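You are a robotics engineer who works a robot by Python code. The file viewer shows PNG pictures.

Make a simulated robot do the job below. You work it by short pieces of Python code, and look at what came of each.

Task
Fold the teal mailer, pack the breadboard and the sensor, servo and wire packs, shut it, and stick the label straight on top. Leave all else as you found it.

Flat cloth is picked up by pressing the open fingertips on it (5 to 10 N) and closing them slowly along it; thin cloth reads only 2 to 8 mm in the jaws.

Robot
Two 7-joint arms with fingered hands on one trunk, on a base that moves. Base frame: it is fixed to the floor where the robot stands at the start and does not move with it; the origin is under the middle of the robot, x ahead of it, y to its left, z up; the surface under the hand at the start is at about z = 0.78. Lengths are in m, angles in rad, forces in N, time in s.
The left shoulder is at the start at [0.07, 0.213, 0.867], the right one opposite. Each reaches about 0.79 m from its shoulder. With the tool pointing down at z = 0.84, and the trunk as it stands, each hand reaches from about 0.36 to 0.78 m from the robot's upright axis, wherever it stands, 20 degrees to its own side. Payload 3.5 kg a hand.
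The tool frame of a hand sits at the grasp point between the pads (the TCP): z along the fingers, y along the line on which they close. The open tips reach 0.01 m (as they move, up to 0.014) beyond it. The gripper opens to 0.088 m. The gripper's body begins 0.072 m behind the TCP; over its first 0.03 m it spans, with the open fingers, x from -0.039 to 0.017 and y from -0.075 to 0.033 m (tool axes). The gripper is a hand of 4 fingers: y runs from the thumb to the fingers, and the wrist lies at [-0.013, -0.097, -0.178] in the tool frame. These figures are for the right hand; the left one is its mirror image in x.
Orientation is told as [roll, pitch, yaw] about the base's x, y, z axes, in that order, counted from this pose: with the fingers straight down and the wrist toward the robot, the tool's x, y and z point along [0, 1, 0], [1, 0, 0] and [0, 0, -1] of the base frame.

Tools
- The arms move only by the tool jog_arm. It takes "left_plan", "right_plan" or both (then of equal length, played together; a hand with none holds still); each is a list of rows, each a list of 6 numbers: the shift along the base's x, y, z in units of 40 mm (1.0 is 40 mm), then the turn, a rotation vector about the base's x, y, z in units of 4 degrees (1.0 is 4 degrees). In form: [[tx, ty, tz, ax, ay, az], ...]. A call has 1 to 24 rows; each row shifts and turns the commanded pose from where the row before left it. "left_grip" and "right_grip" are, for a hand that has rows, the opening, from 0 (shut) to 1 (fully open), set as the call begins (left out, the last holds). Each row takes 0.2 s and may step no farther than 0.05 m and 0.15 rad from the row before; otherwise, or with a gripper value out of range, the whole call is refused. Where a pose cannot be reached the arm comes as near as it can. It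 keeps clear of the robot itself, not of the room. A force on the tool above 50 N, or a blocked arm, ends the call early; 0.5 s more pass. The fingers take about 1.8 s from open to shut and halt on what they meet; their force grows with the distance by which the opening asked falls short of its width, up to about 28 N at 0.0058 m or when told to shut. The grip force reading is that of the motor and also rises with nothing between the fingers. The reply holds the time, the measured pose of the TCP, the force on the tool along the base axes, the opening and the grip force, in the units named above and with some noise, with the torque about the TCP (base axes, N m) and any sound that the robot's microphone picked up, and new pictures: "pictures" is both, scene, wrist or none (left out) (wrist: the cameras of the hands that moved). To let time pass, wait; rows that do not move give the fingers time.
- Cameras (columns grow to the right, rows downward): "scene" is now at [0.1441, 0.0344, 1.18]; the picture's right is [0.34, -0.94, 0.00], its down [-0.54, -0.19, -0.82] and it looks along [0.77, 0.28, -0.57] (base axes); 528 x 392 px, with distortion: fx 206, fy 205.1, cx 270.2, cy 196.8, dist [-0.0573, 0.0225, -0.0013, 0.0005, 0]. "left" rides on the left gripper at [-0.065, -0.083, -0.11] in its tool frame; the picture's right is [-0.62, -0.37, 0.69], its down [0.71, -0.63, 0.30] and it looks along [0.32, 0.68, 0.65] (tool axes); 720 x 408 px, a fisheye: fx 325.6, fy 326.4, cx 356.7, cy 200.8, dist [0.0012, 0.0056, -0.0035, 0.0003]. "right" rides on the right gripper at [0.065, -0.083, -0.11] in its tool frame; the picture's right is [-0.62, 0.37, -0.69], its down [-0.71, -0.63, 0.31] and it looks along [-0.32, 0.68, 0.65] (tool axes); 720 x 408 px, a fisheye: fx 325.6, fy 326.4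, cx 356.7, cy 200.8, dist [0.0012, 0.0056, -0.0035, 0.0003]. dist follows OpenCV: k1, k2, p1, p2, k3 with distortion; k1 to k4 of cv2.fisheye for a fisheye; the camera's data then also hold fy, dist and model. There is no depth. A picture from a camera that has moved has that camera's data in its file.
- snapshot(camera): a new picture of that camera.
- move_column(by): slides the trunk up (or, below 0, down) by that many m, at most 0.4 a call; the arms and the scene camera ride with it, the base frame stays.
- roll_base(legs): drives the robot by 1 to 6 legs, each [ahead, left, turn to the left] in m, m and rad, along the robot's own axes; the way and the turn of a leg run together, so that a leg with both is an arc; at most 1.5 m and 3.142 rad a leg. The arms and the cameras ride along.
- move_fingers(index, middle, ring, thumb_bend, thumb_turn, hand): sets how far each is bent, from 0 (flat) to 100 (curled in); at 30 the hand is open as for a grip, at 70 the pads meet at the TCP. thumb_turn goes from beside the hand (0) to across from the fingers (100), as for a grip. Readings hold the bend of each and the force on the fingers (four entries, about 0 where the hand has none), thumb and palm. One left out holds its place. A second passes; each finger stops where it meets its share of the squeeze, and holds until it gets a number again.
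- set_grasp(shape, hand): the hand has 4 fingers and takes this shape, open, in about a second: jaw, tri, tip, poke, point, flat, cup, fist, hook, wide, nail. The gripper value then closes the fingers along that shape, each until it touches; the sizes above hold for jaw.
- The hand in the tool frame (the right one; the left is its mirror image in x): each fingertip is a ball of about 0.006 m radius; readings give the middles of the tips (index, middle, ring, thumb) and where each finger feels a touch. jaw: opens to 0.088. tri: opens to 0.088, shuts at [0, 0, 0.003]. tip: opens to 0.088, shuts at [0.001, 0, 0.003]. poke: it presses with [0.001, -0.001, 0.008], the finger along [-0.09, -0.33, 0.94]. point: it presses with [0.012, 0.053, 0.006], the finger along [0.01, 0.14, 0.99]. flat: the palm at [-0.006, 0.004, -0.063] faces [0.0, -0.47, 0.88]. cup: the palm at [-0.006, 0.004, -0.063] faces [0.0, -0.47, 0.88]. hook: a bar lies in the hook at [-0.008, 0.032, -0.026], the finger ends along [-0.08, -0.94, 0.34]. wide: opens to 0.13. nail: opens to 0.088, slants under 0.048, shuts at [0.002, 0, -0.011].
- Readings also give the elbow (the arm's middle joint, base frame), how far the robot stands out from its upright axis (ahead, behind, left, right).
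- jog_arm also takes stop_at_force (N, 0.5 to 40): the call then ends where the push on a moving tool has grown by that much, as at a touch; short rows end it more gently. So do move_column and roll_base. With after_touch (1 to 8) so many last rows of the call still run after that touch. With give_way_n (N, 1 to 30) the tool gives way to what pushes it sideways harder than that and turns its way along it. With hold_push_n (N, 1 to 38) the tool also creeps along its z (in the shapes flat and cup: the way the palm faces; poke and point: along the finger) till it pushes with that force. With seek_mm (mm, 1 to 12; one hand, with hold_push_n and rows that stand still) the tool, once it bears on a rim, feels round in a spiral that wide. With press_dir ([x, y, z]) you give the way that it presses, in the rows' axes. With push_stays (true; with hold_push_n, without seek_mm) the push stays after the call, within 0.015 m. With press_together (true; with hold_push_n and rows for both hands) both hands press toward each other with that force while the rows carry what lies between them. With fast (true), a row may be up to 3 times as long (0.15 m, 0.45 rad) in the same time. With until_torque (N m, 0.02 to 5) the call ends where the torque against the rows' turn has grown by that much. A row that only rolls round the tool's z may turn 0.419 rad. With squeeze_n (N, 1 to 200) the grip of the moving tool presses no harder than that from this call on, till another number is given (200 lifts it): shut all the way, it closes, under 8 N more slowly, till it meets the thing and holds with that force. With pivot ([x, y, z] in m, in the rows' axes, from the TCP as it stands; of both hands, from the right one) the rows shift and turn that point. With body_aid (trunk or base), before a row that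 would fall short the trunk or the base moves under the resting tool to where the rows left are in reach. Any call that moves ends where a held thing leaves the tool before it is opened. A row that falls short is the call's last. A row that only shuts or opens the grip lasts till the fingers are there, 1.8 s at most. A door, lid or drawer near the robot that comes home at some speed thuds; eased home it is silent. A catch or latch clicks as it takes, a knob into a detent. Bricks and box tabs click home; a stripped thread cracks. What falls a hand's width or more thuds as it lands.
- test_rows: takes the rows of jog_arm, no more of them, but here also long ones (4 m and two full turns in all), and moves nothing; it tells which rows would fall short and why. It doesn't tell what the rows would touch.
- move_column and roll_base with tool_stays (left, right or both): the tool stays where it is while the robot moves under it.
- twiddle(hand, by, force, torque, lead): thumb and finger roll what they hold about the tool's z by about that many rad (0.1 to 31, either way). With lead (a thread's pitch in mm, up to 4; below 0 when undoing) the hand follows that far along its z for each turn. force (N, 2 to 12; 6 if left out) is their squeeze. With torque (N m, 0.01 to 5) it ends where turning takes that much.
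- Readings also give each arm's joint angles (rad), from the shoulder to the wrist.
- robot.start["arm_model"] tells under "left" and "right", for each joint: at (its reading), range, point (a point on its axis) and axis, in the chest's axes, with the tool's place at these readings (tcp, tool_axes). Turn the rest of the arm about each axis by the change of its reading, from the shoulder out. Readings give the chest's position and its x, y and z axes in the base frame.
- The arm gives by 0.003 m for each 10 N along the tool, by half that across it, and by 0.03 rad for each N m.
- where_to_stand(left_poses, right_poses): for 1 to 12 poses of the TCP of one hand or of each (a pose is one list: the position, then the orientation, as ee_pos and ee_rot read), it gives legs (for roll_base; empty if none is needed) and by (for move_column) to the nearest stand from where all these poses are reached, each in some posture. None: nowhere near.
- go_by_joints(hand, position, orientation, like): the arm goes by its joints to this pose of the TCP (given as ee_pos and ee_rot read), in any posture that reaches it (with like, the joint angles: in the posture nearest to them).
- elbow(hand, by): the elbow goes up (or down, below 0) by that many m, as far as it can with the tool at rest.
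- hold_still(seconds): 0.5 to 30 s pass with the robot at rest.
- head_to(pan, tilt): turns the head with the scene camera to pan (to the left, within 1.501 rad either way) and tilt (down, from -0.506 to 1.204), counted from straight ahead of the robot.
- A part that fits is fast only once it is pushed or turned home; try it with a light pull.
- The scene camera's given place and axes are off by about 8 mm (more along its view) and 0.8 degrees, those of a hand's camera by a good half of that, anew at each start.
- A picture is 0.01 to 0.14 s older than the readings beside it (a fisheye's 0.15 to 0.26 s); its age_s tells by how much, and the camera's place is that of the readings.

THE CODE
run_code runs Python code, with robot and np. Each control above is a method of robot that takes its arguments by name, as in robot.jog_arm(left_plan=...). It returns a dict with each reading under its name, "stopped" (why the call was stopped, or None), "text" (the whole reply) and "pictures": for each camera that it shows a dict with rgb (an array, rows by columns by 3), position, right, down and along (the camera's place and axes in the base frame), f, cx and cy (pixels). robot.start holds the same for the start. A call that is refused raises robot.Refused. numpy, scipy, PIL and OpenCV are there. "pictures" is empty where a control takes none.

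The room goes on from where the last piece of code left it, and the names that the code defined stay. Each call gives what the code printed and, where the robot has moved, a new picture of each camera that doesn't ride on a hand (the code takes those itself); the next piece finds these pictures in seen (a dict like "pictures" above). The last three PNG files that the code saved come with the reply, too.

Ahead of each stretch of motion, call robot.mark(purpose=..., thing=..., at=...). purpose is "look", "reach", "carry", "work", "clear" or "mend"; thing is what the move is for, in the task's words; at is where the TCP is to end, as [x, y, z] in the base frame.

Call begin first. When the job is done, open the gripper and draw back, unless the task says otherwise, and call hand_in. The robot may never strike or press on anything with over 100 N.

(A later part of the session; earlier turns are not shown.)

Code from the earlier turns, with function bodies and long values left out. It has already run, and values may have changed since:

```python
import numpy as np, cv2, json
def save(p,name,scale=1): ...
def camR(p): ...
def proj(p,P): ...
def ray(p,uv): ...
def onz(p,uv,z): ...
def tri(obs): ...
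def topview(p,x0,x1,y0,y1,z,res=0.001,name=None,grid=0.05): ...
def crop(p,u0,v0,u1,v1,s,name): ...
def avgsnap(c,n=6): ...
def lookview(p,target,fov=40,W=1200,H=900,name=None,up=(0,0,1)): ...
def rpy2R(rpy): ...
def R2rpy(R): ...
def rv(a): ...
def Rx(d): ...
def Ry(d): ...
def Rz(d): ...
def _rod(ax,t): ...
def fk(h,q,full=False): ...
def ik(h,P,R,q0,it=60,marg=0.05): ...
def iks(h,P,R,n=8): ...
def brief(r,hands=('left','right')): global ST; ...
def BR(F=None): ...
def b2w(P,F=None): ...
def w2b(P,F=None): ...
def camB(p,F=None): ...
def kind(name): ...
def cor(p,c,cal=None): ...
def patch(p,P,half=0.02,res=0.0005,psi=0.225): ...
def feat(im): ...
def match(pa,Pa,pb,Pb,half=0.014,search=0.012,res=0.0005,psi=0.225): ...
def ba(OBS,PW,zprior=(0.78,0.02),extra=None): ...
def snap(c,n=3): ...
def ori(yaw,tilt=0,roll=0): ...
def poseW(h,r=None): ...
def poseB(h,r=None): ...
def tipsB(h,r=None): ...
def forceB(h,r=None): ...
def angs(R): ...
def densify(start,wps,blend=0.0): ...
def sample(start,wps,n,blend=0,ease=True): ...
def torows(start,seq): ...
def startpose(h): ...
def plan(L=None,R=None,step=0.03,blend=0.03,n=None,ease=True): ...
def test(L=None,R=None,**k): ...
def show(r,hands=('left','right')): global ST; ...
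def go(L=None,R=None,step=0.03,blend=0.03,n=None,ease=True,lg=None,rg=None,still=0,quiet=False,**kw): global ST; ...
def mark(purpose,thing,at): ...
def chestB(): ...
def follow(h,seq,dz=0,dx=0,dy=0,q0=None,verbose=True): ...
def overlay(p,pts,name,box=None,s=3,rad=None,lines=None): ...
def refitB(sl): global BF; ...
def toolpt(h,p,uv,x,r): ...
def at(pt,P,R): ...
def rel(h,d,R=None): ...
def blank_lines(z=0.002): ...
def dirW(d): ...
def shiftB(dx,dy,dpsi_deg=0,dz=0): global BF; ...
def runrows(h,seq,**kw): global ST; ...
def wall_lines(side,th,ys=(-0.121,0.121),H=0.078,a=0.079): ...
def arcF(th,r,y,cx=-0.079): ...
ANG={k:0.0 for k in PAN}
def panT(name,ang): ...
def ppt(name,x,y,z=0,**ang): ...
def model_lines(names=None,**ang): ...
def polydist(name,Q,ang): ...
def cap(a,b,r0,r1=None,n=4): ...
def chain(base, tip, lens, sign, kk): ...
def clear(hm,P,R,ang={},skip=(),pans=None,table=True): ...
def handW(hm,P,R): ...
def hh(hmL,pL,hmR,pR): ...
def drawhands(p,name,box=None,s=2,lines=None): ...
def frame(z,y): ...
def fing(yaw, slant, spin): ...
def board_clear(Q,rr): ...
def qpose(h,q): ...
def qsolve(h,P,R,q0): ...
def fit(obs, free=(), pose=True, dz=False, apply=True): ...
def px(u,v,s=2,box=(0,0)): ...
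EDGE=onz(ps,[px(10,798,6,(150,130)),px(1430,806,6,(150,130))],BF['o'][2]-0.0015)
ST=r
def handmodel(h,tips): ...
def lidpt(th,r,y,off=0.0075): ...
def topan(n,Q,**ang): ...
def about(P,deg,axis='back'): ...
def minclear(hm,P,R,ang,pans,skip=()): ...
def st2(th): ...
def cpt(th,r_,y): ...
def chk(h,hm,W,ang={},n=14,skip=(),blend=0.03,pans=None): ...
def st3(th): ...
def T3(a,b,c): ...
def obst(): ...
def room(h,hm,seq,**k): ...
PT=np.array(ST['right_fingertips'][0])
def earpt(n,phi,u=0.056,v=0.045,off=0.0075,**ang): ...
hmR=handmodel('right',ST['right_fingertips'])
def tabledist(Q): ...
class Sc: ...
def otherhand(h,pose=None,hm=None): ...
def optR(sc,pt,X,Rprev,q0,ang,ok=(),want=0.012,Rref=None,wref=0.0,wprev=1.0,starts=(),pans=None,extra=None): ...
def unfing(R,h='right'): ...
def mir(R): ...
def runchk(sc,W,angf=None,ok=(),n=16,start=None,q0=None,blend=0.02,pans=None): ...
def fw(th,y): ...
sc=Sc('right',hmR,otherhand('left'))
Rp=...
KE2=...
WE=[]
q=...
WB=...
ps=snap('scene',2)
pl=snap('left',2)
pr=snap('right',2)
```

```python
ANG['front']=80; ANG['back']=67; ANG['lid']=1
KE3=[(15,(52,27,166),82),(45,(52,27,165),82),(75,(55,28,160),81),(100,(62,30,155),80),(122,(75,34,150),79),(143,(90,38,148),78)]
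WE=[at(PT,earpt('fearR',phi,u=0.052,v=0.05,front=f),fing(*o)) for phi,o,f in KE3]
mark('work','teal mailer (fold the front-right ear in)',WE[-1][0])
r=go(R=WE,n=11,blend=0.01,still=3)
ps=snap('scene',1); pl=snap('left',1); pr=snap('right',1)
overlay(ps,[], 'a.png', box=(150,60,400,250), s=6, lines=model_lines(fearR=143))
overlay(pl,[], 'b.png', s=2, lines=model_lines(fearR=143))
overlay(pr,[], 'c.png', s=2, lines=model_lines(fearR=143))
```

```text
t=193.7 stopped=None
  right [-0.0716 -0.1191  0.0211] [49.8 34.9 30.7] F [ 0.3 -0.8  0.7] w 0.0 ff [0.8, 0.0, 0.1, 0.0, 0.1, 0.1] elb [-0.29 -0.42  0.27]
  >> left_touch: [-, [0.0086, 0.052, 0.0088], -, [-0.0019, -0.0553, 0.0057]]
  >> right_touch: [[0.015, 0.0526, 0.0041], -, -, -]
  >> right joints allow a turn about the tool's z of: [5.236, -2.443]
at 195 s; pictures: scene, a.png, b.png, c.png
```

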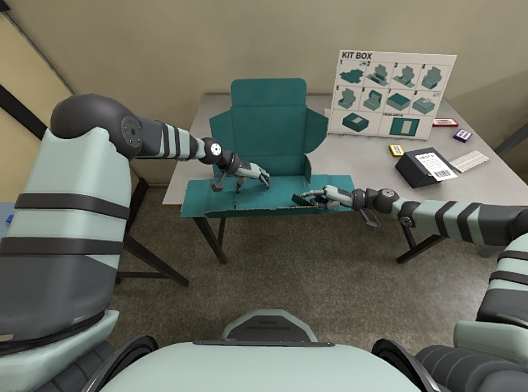

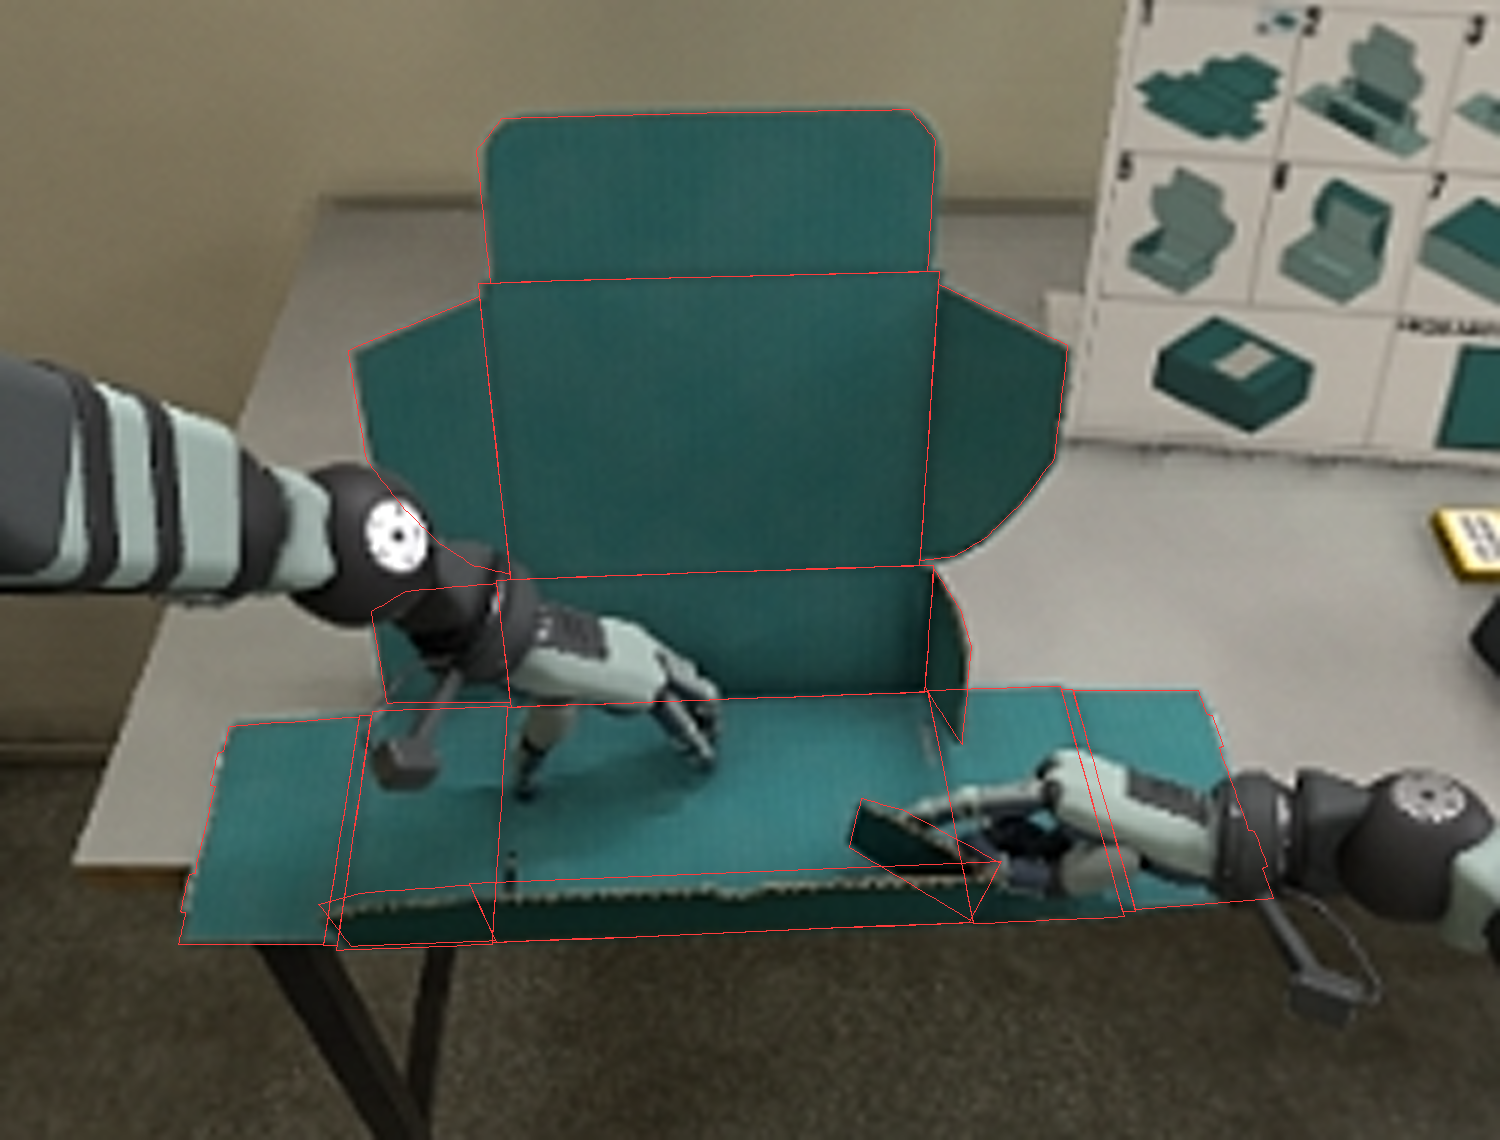

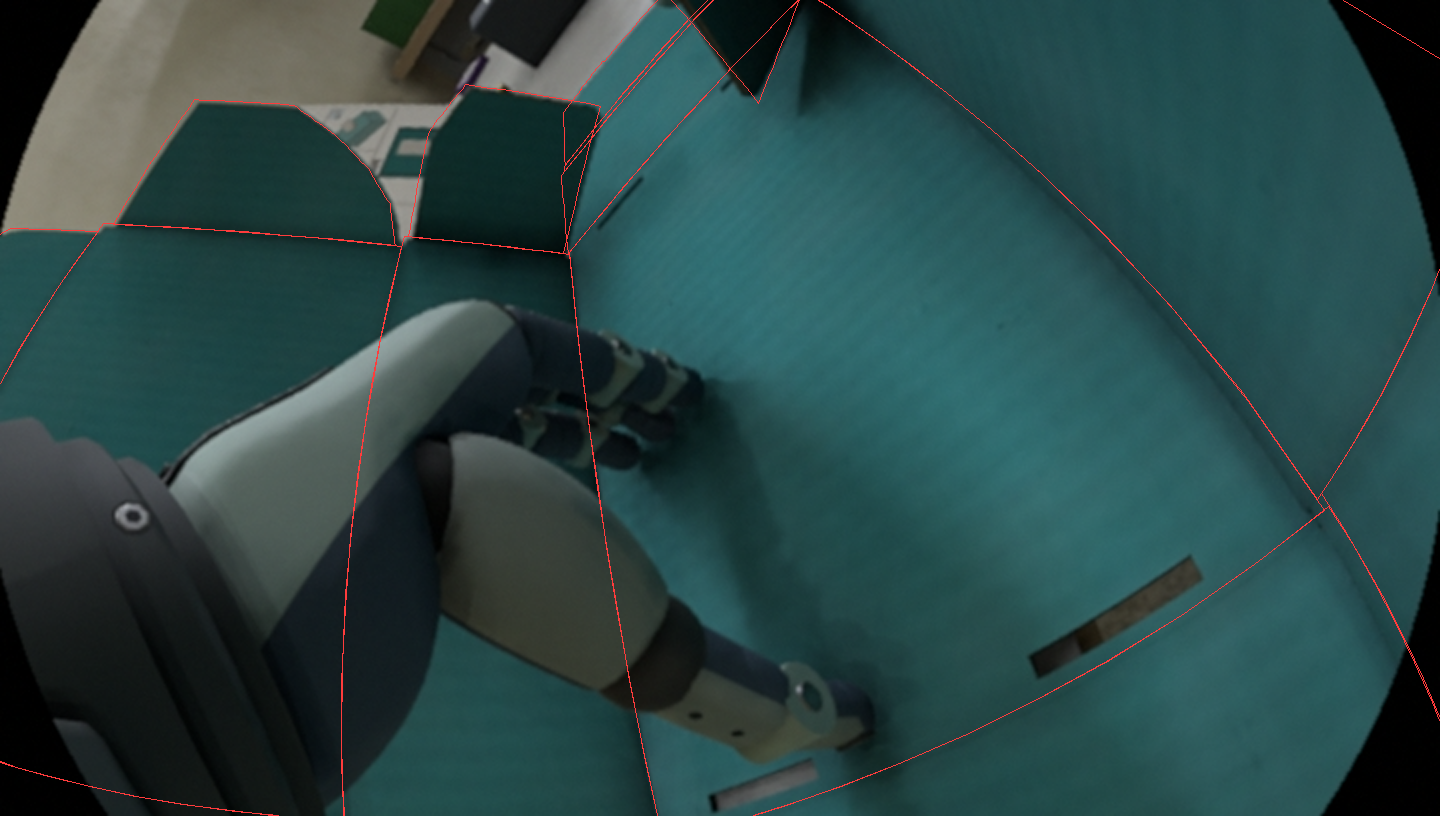

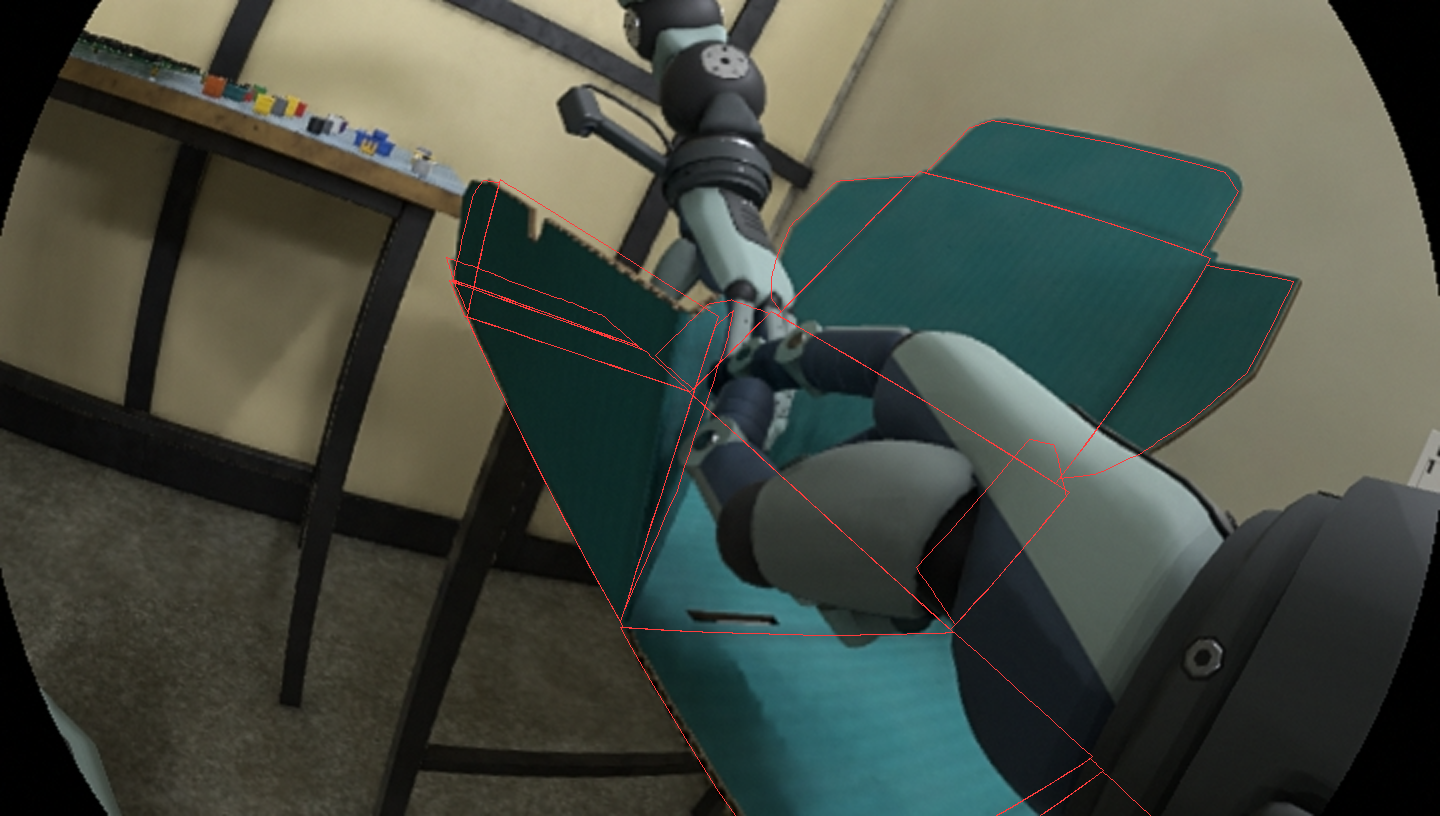

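```python
ANG['fearR']=80; ANG['bearR']=84
print([ (y,round(float(np.interp(-y,-w2b(EDGE)[:,1],w2b(EDGE)[:,0])),4)) for y in (-0.2,-0.27)])
def flap(s,th,al,x,y,off=0.0075):
    S_='R' if s<0 else 'L'; a={'out'+S_:th,'br'+S_:al/2,'in'+S_:al/2}; return ppt('in'+S_,x,s*y,-off,**a),a
sc=Sc('right',hmR,otherhand('left'))
q0=np.array(ST['right_joint angles'])
X,a=flap(-1,0,0,-0.067,0.266,0.013)
for st in (fing(60,0,130),fing(75,0,100),fing(50,5,160),fing(60,10,70)):
    R,q,info=optR(sc,PT,X,st,q0,a,ok=[('idxtip','inR'),('idxtip','table')],want=0.010,wprev=0.2); print(unfing(st),'->',unfing(R),info,q.round(2))
```

```text
[(-0.2, -0.0513), (-0.27, -0.0552)]
[ 60.   0. 130.] -> [ 73. -24. 105.] (np.float64(1.8), np.float64(0.0001), 0.22, 5, [(3.1, 'table', 'idx'), (8.9, 'inR', 'idx')]) [ 0.2   0.55  2.34  0.78 -1.25 -1.28  0.11]
[ 75.   0. 100.] -> [ 50. -12.  73.] (np.float64(0.4), np.float64(0.0), 0.25, 5, [(8.7, 'table', 'idx'), (8.9, 'inR', 'idx')]) [ 0.71  1.17  1.13  1.78 -1.22 -0.11 -0.14]
[ 50.   5. 160.] -> [ 71. -11. 123.] (np.float64(2.5), np.float64(0.0001), 0.2, 5, [(4.5, 'table', 'idx'), (4.5, 'inR', 'idx')]) [ 0.26  0.54  2.35  0.66 -1.26 -1.38 -0.2 ]
[60. 10. 70.] -> [48. -9. 62.] (np.float64(0.2), np.float64(0.0), 0.44, 5, [(9.1, 'inR', 'idx'), (9.5, 'table', 'idx')]) [ 0.87  1.29  1.04  1.94 -1.03 -0.03 -0.03]
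at 195 s; pictures: none, as the robot has not moved
```

```python
WA=[at(PT,earpt('fearR',phi,u=0.052,v=0.05),fing(*o)) for phi,o in ((118,(76,33,148)),(92,(66,28,142)),(66,(60,24,130)))]
WA+=[at(PT,[-0.082,-0.215,0.040],fing(56,12,108)),at(PT,[-0.100,-0.262,0.0],fing(52,-2,85)),at(PT,[-0.094,-0.268,-0.015],fing(50,-7,79))]
runchk(sc,WA[2:],{},start=WA[2],n=14)
q=q0.copy()
for P,R in sample(startpose('right'),WA,14): q,e,mg,D=sc.ev(P,R,q,{})
KL=[(0,0,-0.067,0.266,0.014,(50,-8,78)),(5,0,-0.067,0.266,0.0075,(50,-6,80)),(15,0,-0.060,0.266,0.0075,(52,-2,90)),(35,10,-0.05,0.266,0.0075,(58,8,110)),(55,20,-0.04,0.266,0.0075,(62,18,135)),(75,25,-0.03,0.266,0.0075,(70,28,155)),(90,30,-0.02,0.266,0.0075,(76,38,170))]
for th,al,x,y,off,o in KL:
    X,a=flap(-1,th,al,x,y,off); P,R=at(PT,X,fing(*o)); q,e,mg,D=sc.ev(P,R,q,a,[('idxtip','inR')]); print(th,X.round(3),round(e,4),mg.min().round(2),mg.argmin()+1,sc.worst(D,3))
test(R=WA)
```

```text
right worst (15.4, 'inR', 'idxtip') | clr [17.7, 17.8, 17.7, 21.2, 28.5, 35.4, 29.1, 22.7, 17.9, 15.7, 16.4, 16.2, 15.4, 16.2] | jm 0.07 err 0.0
0 [-0.067 -0.266 -0.014] 0.0 0.11 5 [(4.4, 'table', 'idxtip'), (8.6, 'inR', 'idx'), (51.1, 'brR', 'idxtip')]
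5 [-0.067 -0.266  0.005] 0.0 0.18 5 [(2.6, 'inR', 'idx'), (6.5, 'table', 'idxtip'), (50.1, 'brR', 'idxtip')]
15 [-0.06  -0.263  0.03 ] 0.0 0.23 5 [(3.2, 'inR', 'idx'), (24.6, 'table', 'idx'), (50.1, 'brR', 'idxtip')]
35 [-0.05  -0.239  0.085] 0.0 0.49 5 [(6.2, 'inR', 'idx'), (50.1, 'table', 'ring'), (50.3, 'brR', 'idxtip')]
55 [-0.04  -0.193  0.124] 0.0 0.55 4 [(8.6, 'inR', 'idx'), (43.6, 'brR', 'thumb'), (49.8, 'outR', 'thumb')]
75 [-0.03  -0.141  0.141] 0.0002 0.69 4 [(10.3, 'inR', 'idx'), (39.6, 'brR', 'thumb'), (45.4, 'outR', 'thumb')]
90 [-0.02  -0.099  0.139] 0.0001 0.86 4 [(11.3, 'inR', 'idx'), (35.0, 'brR', 'thumb'), (37.2, 'fearR', 'thumb')]
19 rows: every row is in reach
right fingertips at the last pose, as now bent (base frame): [[0.441, 0.318, 0.767], [0.369, 0.289, 0.752], [0.364, 0.287, 0.739], [0.409, 0.301, 0.772]]
at 198 s; pictures: scene
```

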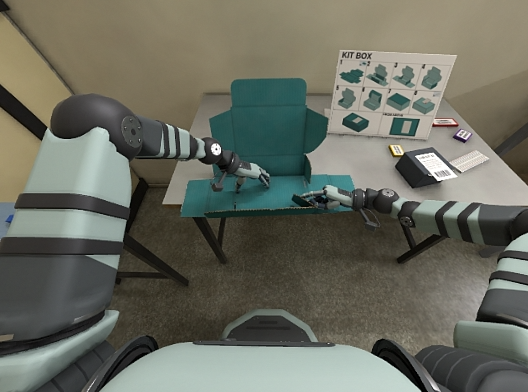

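```python
WA[-2]=at(PT,[-0.100,-0.262,0.0],fing(52,0,80)); WA[-1]=at(PT,[-0.090,-0.267,-0.015],fing(50,-6,72))
mark('reach','teal mailer (under the right side flap)',WA[-1][0])
r=go(R=WA,step=0.03,blend=0.02); print(tipsB('right')[0])
ps=snap('scene',2); pl=snap('left',2); pr=snap('right',2)
overlay(ps,[b2w(tipsB('right')[0])], 'a.png', box=(150,60,400,250), s=6, lines=model_lines())
overlay(pl,[], 'b.png', s=2, lines=model_lines())
overlay(pr,[b2w(tipsB('right')[0])], 'c.png', s=2, lines=model_lines()+[(EDGE[0],EDGE[1])])
```

```text
t=202.5 stopped=None
  right [-0.1348 -0.2394 -0.0095] [-29.5 -17.   98.9] F [ 0.3  0.3 -0.3] w 0.0 ff [0.0, 0.1, 0.0, 0.1, 0.0, 0.0] elb [-0.4  -0.45  0.19]
  >> left_touch: [-, [0.0079, 0.053, 0.0094], -, [-0.0018, -0.0553, 0.0064]]
  >> right joints allow a turn about the tool's z of: [4.538, -1.396]
[-0.0883 -0.2678 -0.0134]
at 205 s; pictures: scene, a.png, b.png, c.png
```

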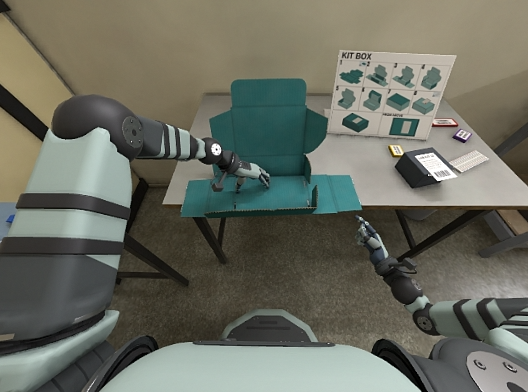

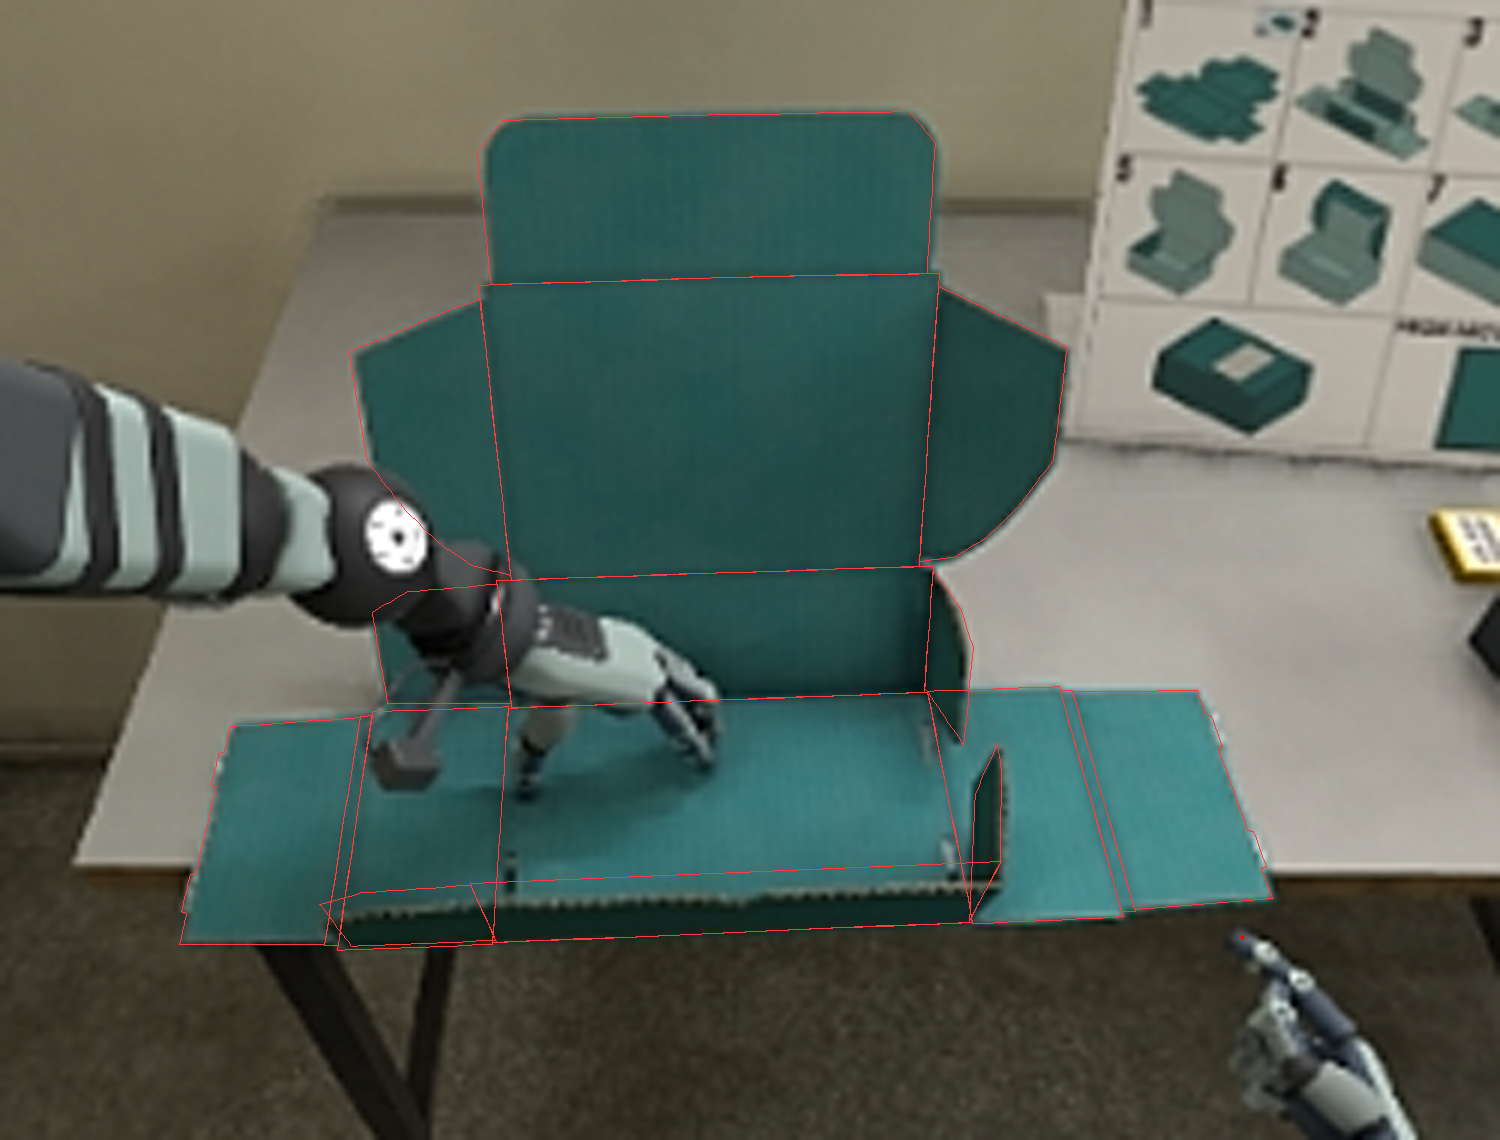

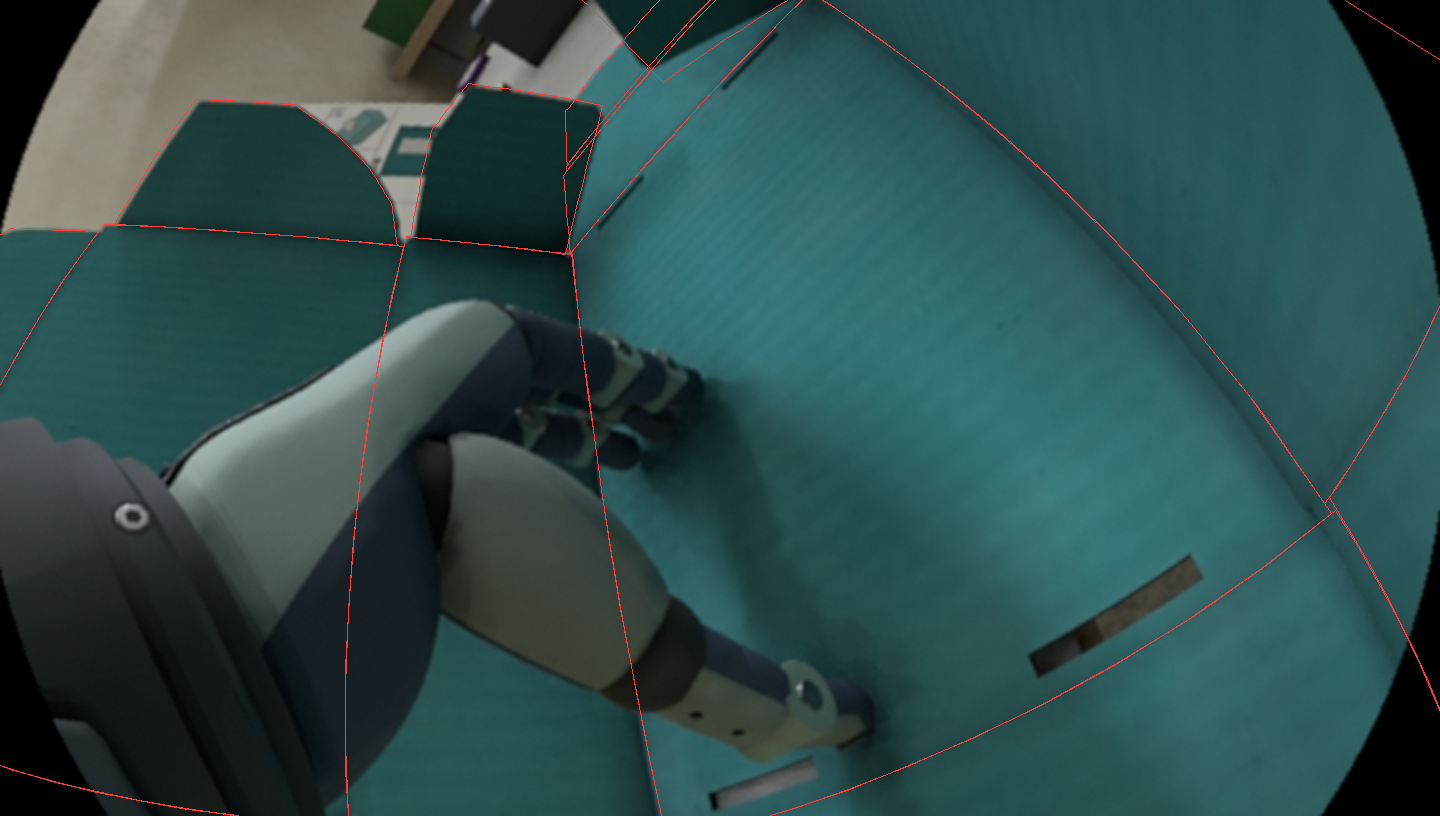

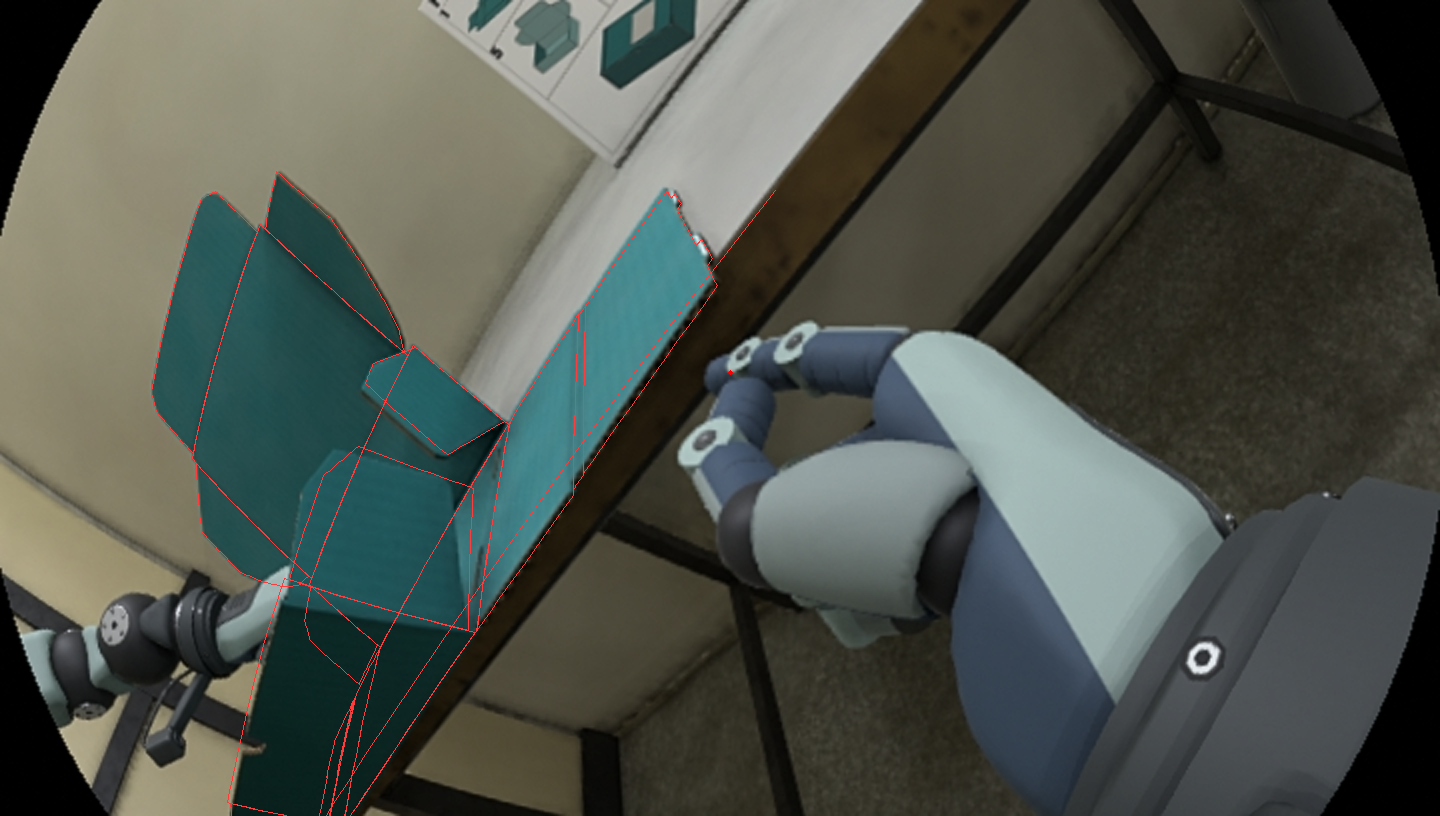

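```python
ANG['front']=70.5; ANG['fearR']=77
KL=[(0,0,-0.0665,0.266,0.014,(50,-7,72)),(5,0,-0.0665,0.266,0.0075,(50,-5,76)),(15,0,-0.060,0.266,0.0075,(52,-1,86)),(25,5,-0.055,0.266,0.0075,(55,4,98)),(35,10,-0.05,0.266,0.0075,(58,9,110)),(45,15,-0.045,0.266,0.0075,(60,14,122)),(52,20,-0.04,0.266,0.0075,(62,18,135))]
WL=[at(PT,flap(-1,th,al,x,y,off)[0],fing(*o)) for th,al,x,y,off,o in KL]
r=go(R=WL[:1],n=2,blend=0)
mark('work','teal mailer (raise the right side flap)',WL[-1][0])
r=go(R=WL[1:],n=10,blend=0.008,still=2); print(tipsB('right')[0])
def look(n=1,**ang):
    global ps,pl,pr
    ps=snap('scene',n); pl=snap('left',n); pr=snap('right',n); redraw(**ang)
def redraw(**ang):
    T=[b2w(t) for h in ('left','right') for t in tipsB(h)]
    overlay(ps,T, 'a.png', box=(150,60,400,250), s=6, lines=model_lines(**ang))
    overlay(pl,[], 'b.png', s=2, lines=model_lines(**ang))
    overlay(pr,[], 'c.png', s=2, lines=model_lines(**ang))
look(1,outR=52,brR=10,inR=10)
```

```text
t=208.0 stopped=None
  right [-0.111  -0.2389 -0.0099] [-29.3 -16.6  99.6] F [-0.6 -0.6 -0.3] w 0.0 ff [0.0, 0.0, 0.0, 0.1, 0.0, 0.1] elb [-0.39 -0.45  0.19]
  >> left_touch: [-, [0.0075, 0.052, 0.0088], -, [-0.002, -0.0552, 0.0059]]
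  >> right joints allow a turn about the tool's z of: [4.712, -1.396]
Traceback (most recent call last):
  File "code72", line 6, in <module>
    r=go(R=WL[1:],n=10,blend=0.008,still=2); print(tipsB('right')[0])
  File "code12", line 67, in go
    r=robot.jog_arm(**a,**kw); ST=r
Refused: row 5 steps farther than a row can; nothing moved
at 209 s; pictures: scene
```

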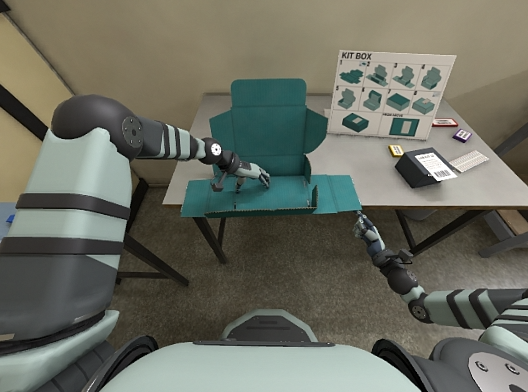

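```python
def look(n=1,**ang):
    global ps,pl,pr
    ps=snap('scene',n); pl=snap('left',n); pr=snap('right',n); redraw(**ang)
def redraw(**ang):
    T=[b2w(t) for h in ('left','right') for t in tipsB(h)]
    overlay(ps,T, 'a.png', box=(150,60,400,250), s=6, lines=model_lines(**ang))
    overlay(pl,[], 'b.png', s=2, lines=model_lines(**ang))
    overlay(pr,[], 'c.png', s=2, lines=model_lines(**ang))
r=go(R=WL[1:],step=0.026,blend=0.008,still=2); print(tipsB('right')[0])
look(1,outR=52,brR=10,inR=10)
```

```text
t=214.5 stopped=None
  right [-0.0752 -0.2042  0.0798] [-1.9 38.5 59.5] F [-0.6 -0.7  0. ] w 0.0 ff [0.9, 0.0, 0.1, 0.0, 0.0, 0.0] elb [-0.4  -0.47  0.25]
  >> left_touch: [-, [0.0079, 0.0534, 0.0101], -, [-0.0009, -0.0538, 0.0054]]
  >> right_touch: [[0.0165, 0.0577, 0.0046], -, -, -]
  >> right joints allow a turn about the tool's z of: [4.538, -2.269]
[-0.0399 -0.199   0.1213]
at 216 s; pictures: scene, a.png, b.png, c.png
```

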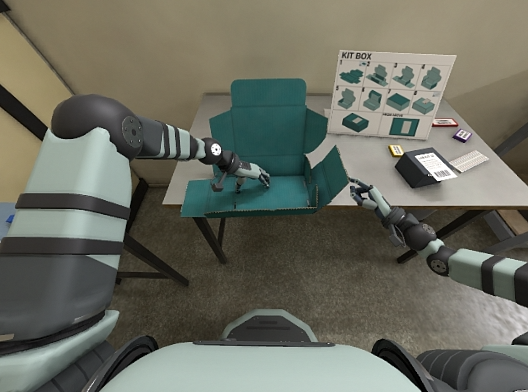

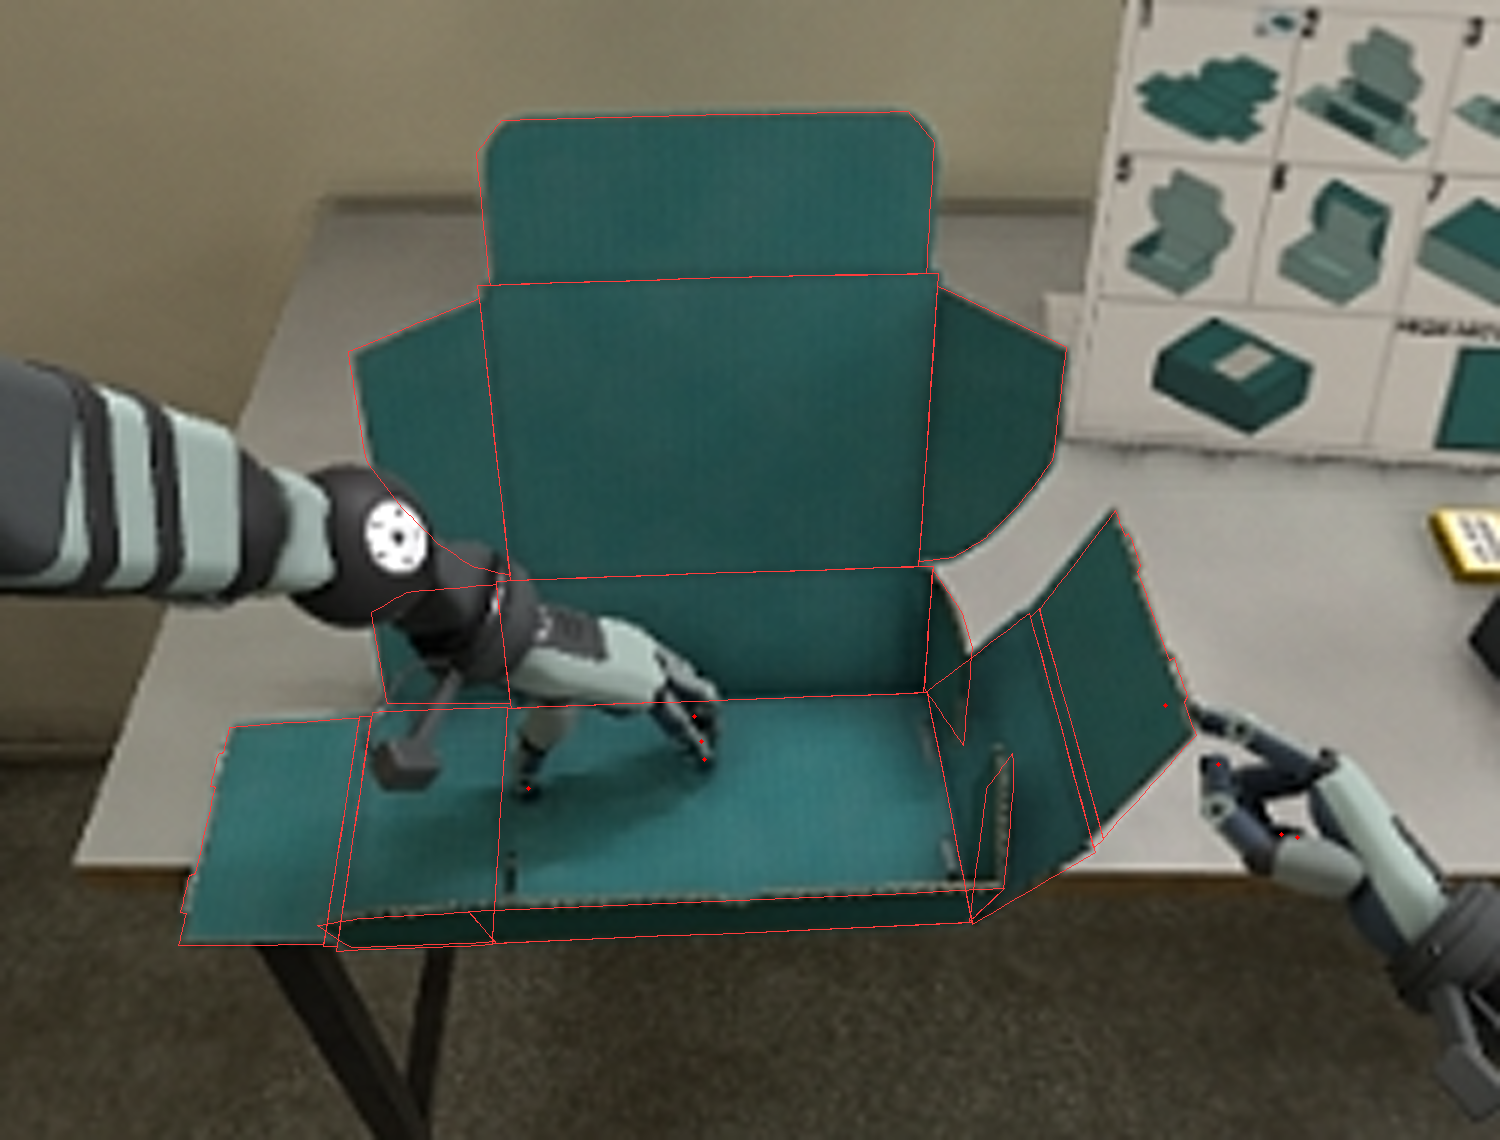

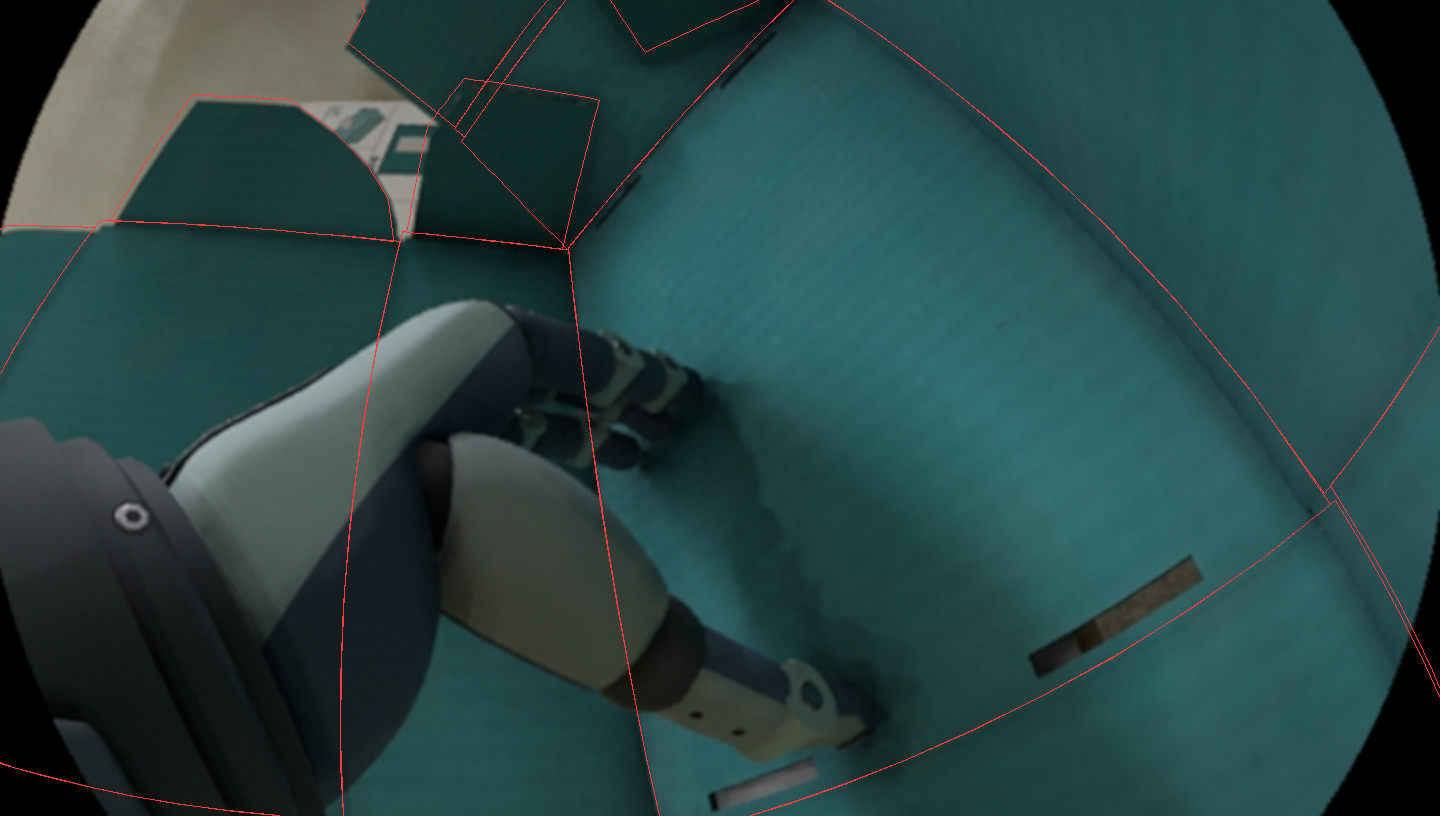

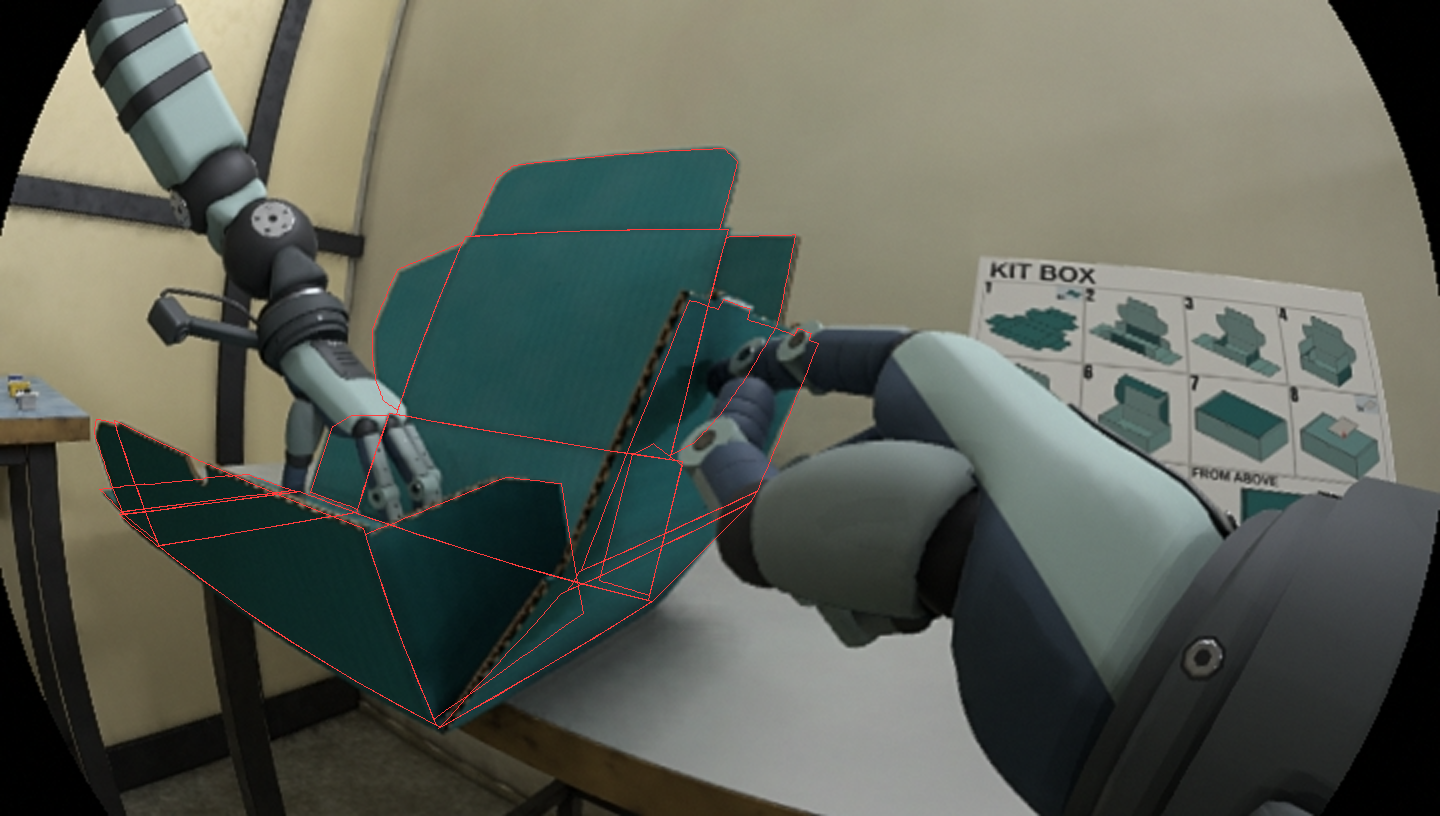

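```python
ANG.update(outR=52,brR=10,inR=10,fearR=80)
JT=[[0.005,0.049,0.002],[-0.009,0.05,0.003],[-0.023,0.05,0],[0,-0.05,0.001]]; JI=np.array(JT[0]); hmJ=handmodel('right',JT)
print('contact now', topan('inR',tipsB('right')[0]) if 'topan' in globals() else None)
sc=Sc('right',hmR,otherhand('left')); q=np.array(ST['right_joint angles'])
for th,al,x,o in ((59,26,-0.034,(70,23,155)),(66,33,-0.028,(80,29,176))):
    X,a=flap(-1,th,al,x,0.266); P,R=at(PT,X,fing(*o)); q,e,mg,D=sc.ev(P,R,q,a,[('idxtip','inR')]); print(th,X.round(3),angs(R),round(e,4),mg.min().round(2),mg.argmin()+1,sc.worst(D,3))
sc.sethm(hmJ); q,e,mg,D=sc.ev(P,R,q,a,[('idxtip','inR')]); print(sc.worst(D,4))
for th,al,x,yaw,sg in ((72,46,-0.02,84,52),(77,64,-0.015,87,68),(81,84,-0.01,88,84),(84,102,-0.01,90,92),(86,120,-0.01,90,95),(88,140,-0.01,90,95)):
    X,a=flap(-1,th,al,x,0.266); P,R=at(JI,X,ori(yaw,90-sg)); q,e,mg,D=sc.ev(P,R,q,a,[('idxtip','inR'),('midtip','inR'),('ringtip','inR')]); print(th,al,X.round(3),P.round(3),round(e,4),mg.min().round(2),mg.argmin()+1,sc.worst(D,4))
```

```text
contact now [-0.0399 -0.2667 -0.0066]
59 [-0.034 -0.178  0.131] [28.8 50.5 37.7] 0.0001 0.66 5 [(8.6, 'inR', 'idx'), (46.2, 'brR', 'thumb'), (52.1, 'outR', 'thumb')]
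66 [-0.028 -0.155  0.137] [73.4 52.8  5.8] 0.0 0.52 5 [(9.5, 'inR', 'idx'), (45.8, 'brR', 'thumb'), (51.2, 'outR', 'thumb')]
[(1.4, 'inR', 'midtip'), (45.5, 'brR', 'midtip'), (48.1, 'table', 'thumbtip'), (49.5, 'fearR', 'idxtip')]
72 46 [-0.02  -0.127  0.136] [-0.019 -0.167  0.107] 0.0 0.71 5 [(11.2, 'inR', 'mid'), (49.4, 'brR', 'thumbtip'), (49.4, 'outR', 'thumbtip'), (50.1, 'fearR', 'idxtip')]
77 64 [-0.015 -0.099  0.125] [-0.012 -0.145  0.109] 0.0 0.88 5 [(11.3, 'inR', 'mid'), (43.3, 'brR', 'thumbtip'), (43.4, 'outR', 'thumbtip'), (50.5, 'bearR', 'ringtip')]
81 84 [-0.01  -0.078  0.106] [-0.007 -0.128  0.103] 0.0 0.76 1 [(12.0, 'inR', 'mid'), (37.1, 'brR', 'thumbtip'), (37.2, 'outR', 'thumbtip'), (43.2, 'fearR', 'thumbtip')]
84 102 [-0.01  -0.069  0.085] [-0.005 -0.118  0.089] 0.0 0.67 2 [(12.9, 'inR', 'mid'), (29.5, 'outR', 'thumbtip'), (29.6, 'brR', 'thumbtip'), (35.6, 'fearR', 'thumbtip')]
86 120 [-0.01  -0.068  0.064] [-0.005 -0.117  0.071] 0.0 0.62 2 [(13.1, 'inR', 'mid'), (29.4, 'outR', 'thumbtip'), (29.6, 'brR', 'thumbtip'), (31.7, 'fearR', 'thumbtip')]
88 140 [-0.01  -0.076  0.044] [-0.005 -0.124  0.05 ] 0.0 0.63 2 [(11.3, 'inR', 'idx'), (29.9, 'brR', 'thumb'), (29.9, 'outR', 'thumb'), (30.9, 'fearR', 'thumb')]
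at 216 s; pictures: none, as the robot has not moved
```

```python
W=[at(PT,flap(-1,th,al,x,0.2665,0.0068)[0],fing(*o)) for th,al,x,o in ((59,27,-0.034,(70,23,155)),(66,35,-0.028,(80,30,176)))]
mark('work','teal mailer (roll the right side wall over the ears)',W[-1][0])
r=go(R=W,step=0.026,blend=0.005)
r=robot.set_grasp(shape='jaw',hand='right'); show(r,['right']); print(tipsB('right').round(4))
look(1,outR=66,brR=17.5,inR=17.5)
```

```text
t=219.3 stopped=None
  right [-0.0275 -0.1852  0.0933] [73.4 51.7  5.7] F [-0.1 -0.2 -0.1] w 0.0 ff [0.8, 0.0, 0.0, 0.0, 0.0, 0.0] elb [-0.3  -0.42  0.25]
  >> left_touch: [-, [0.008, 0.0531, 0.0088], -, [-0.001, -0.0538, 0.0054]]
  >> right_touch: [[0.0163, 0.057, 0.0048], -, -, -]
  >> right joints allow a turn about the tool's z of: [5.76, -0.524]
t=220.5 stopped=None
  right [-0.0276 -0.1851  0.0934] [73.1 51.7  5.7] F [-0.4 -1.1  0.7] w 0.076 ff [0.6, 0.1, 0.0, 0.0, 0.0, 0.1] elb [-0.3  -0.42  0.25]
  >> left_touch: [-, [0.0072, 0.0525, 0.0102], -, [-0.0019, -0.0545, 0.0058]]
  >> right_touch: [[0.0103, 0.054, 0.0063], -, -, -]
[[-0.0248 -0.153   0.1308]
 [-0.0108 -0.1589  0.1241]
 [ 0.0023 -0.1646  0.1231]
 [-0.0369 -0.2072  0.0588]]
at 222 s; pictures: scene, a.png, b.png, c.png
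```

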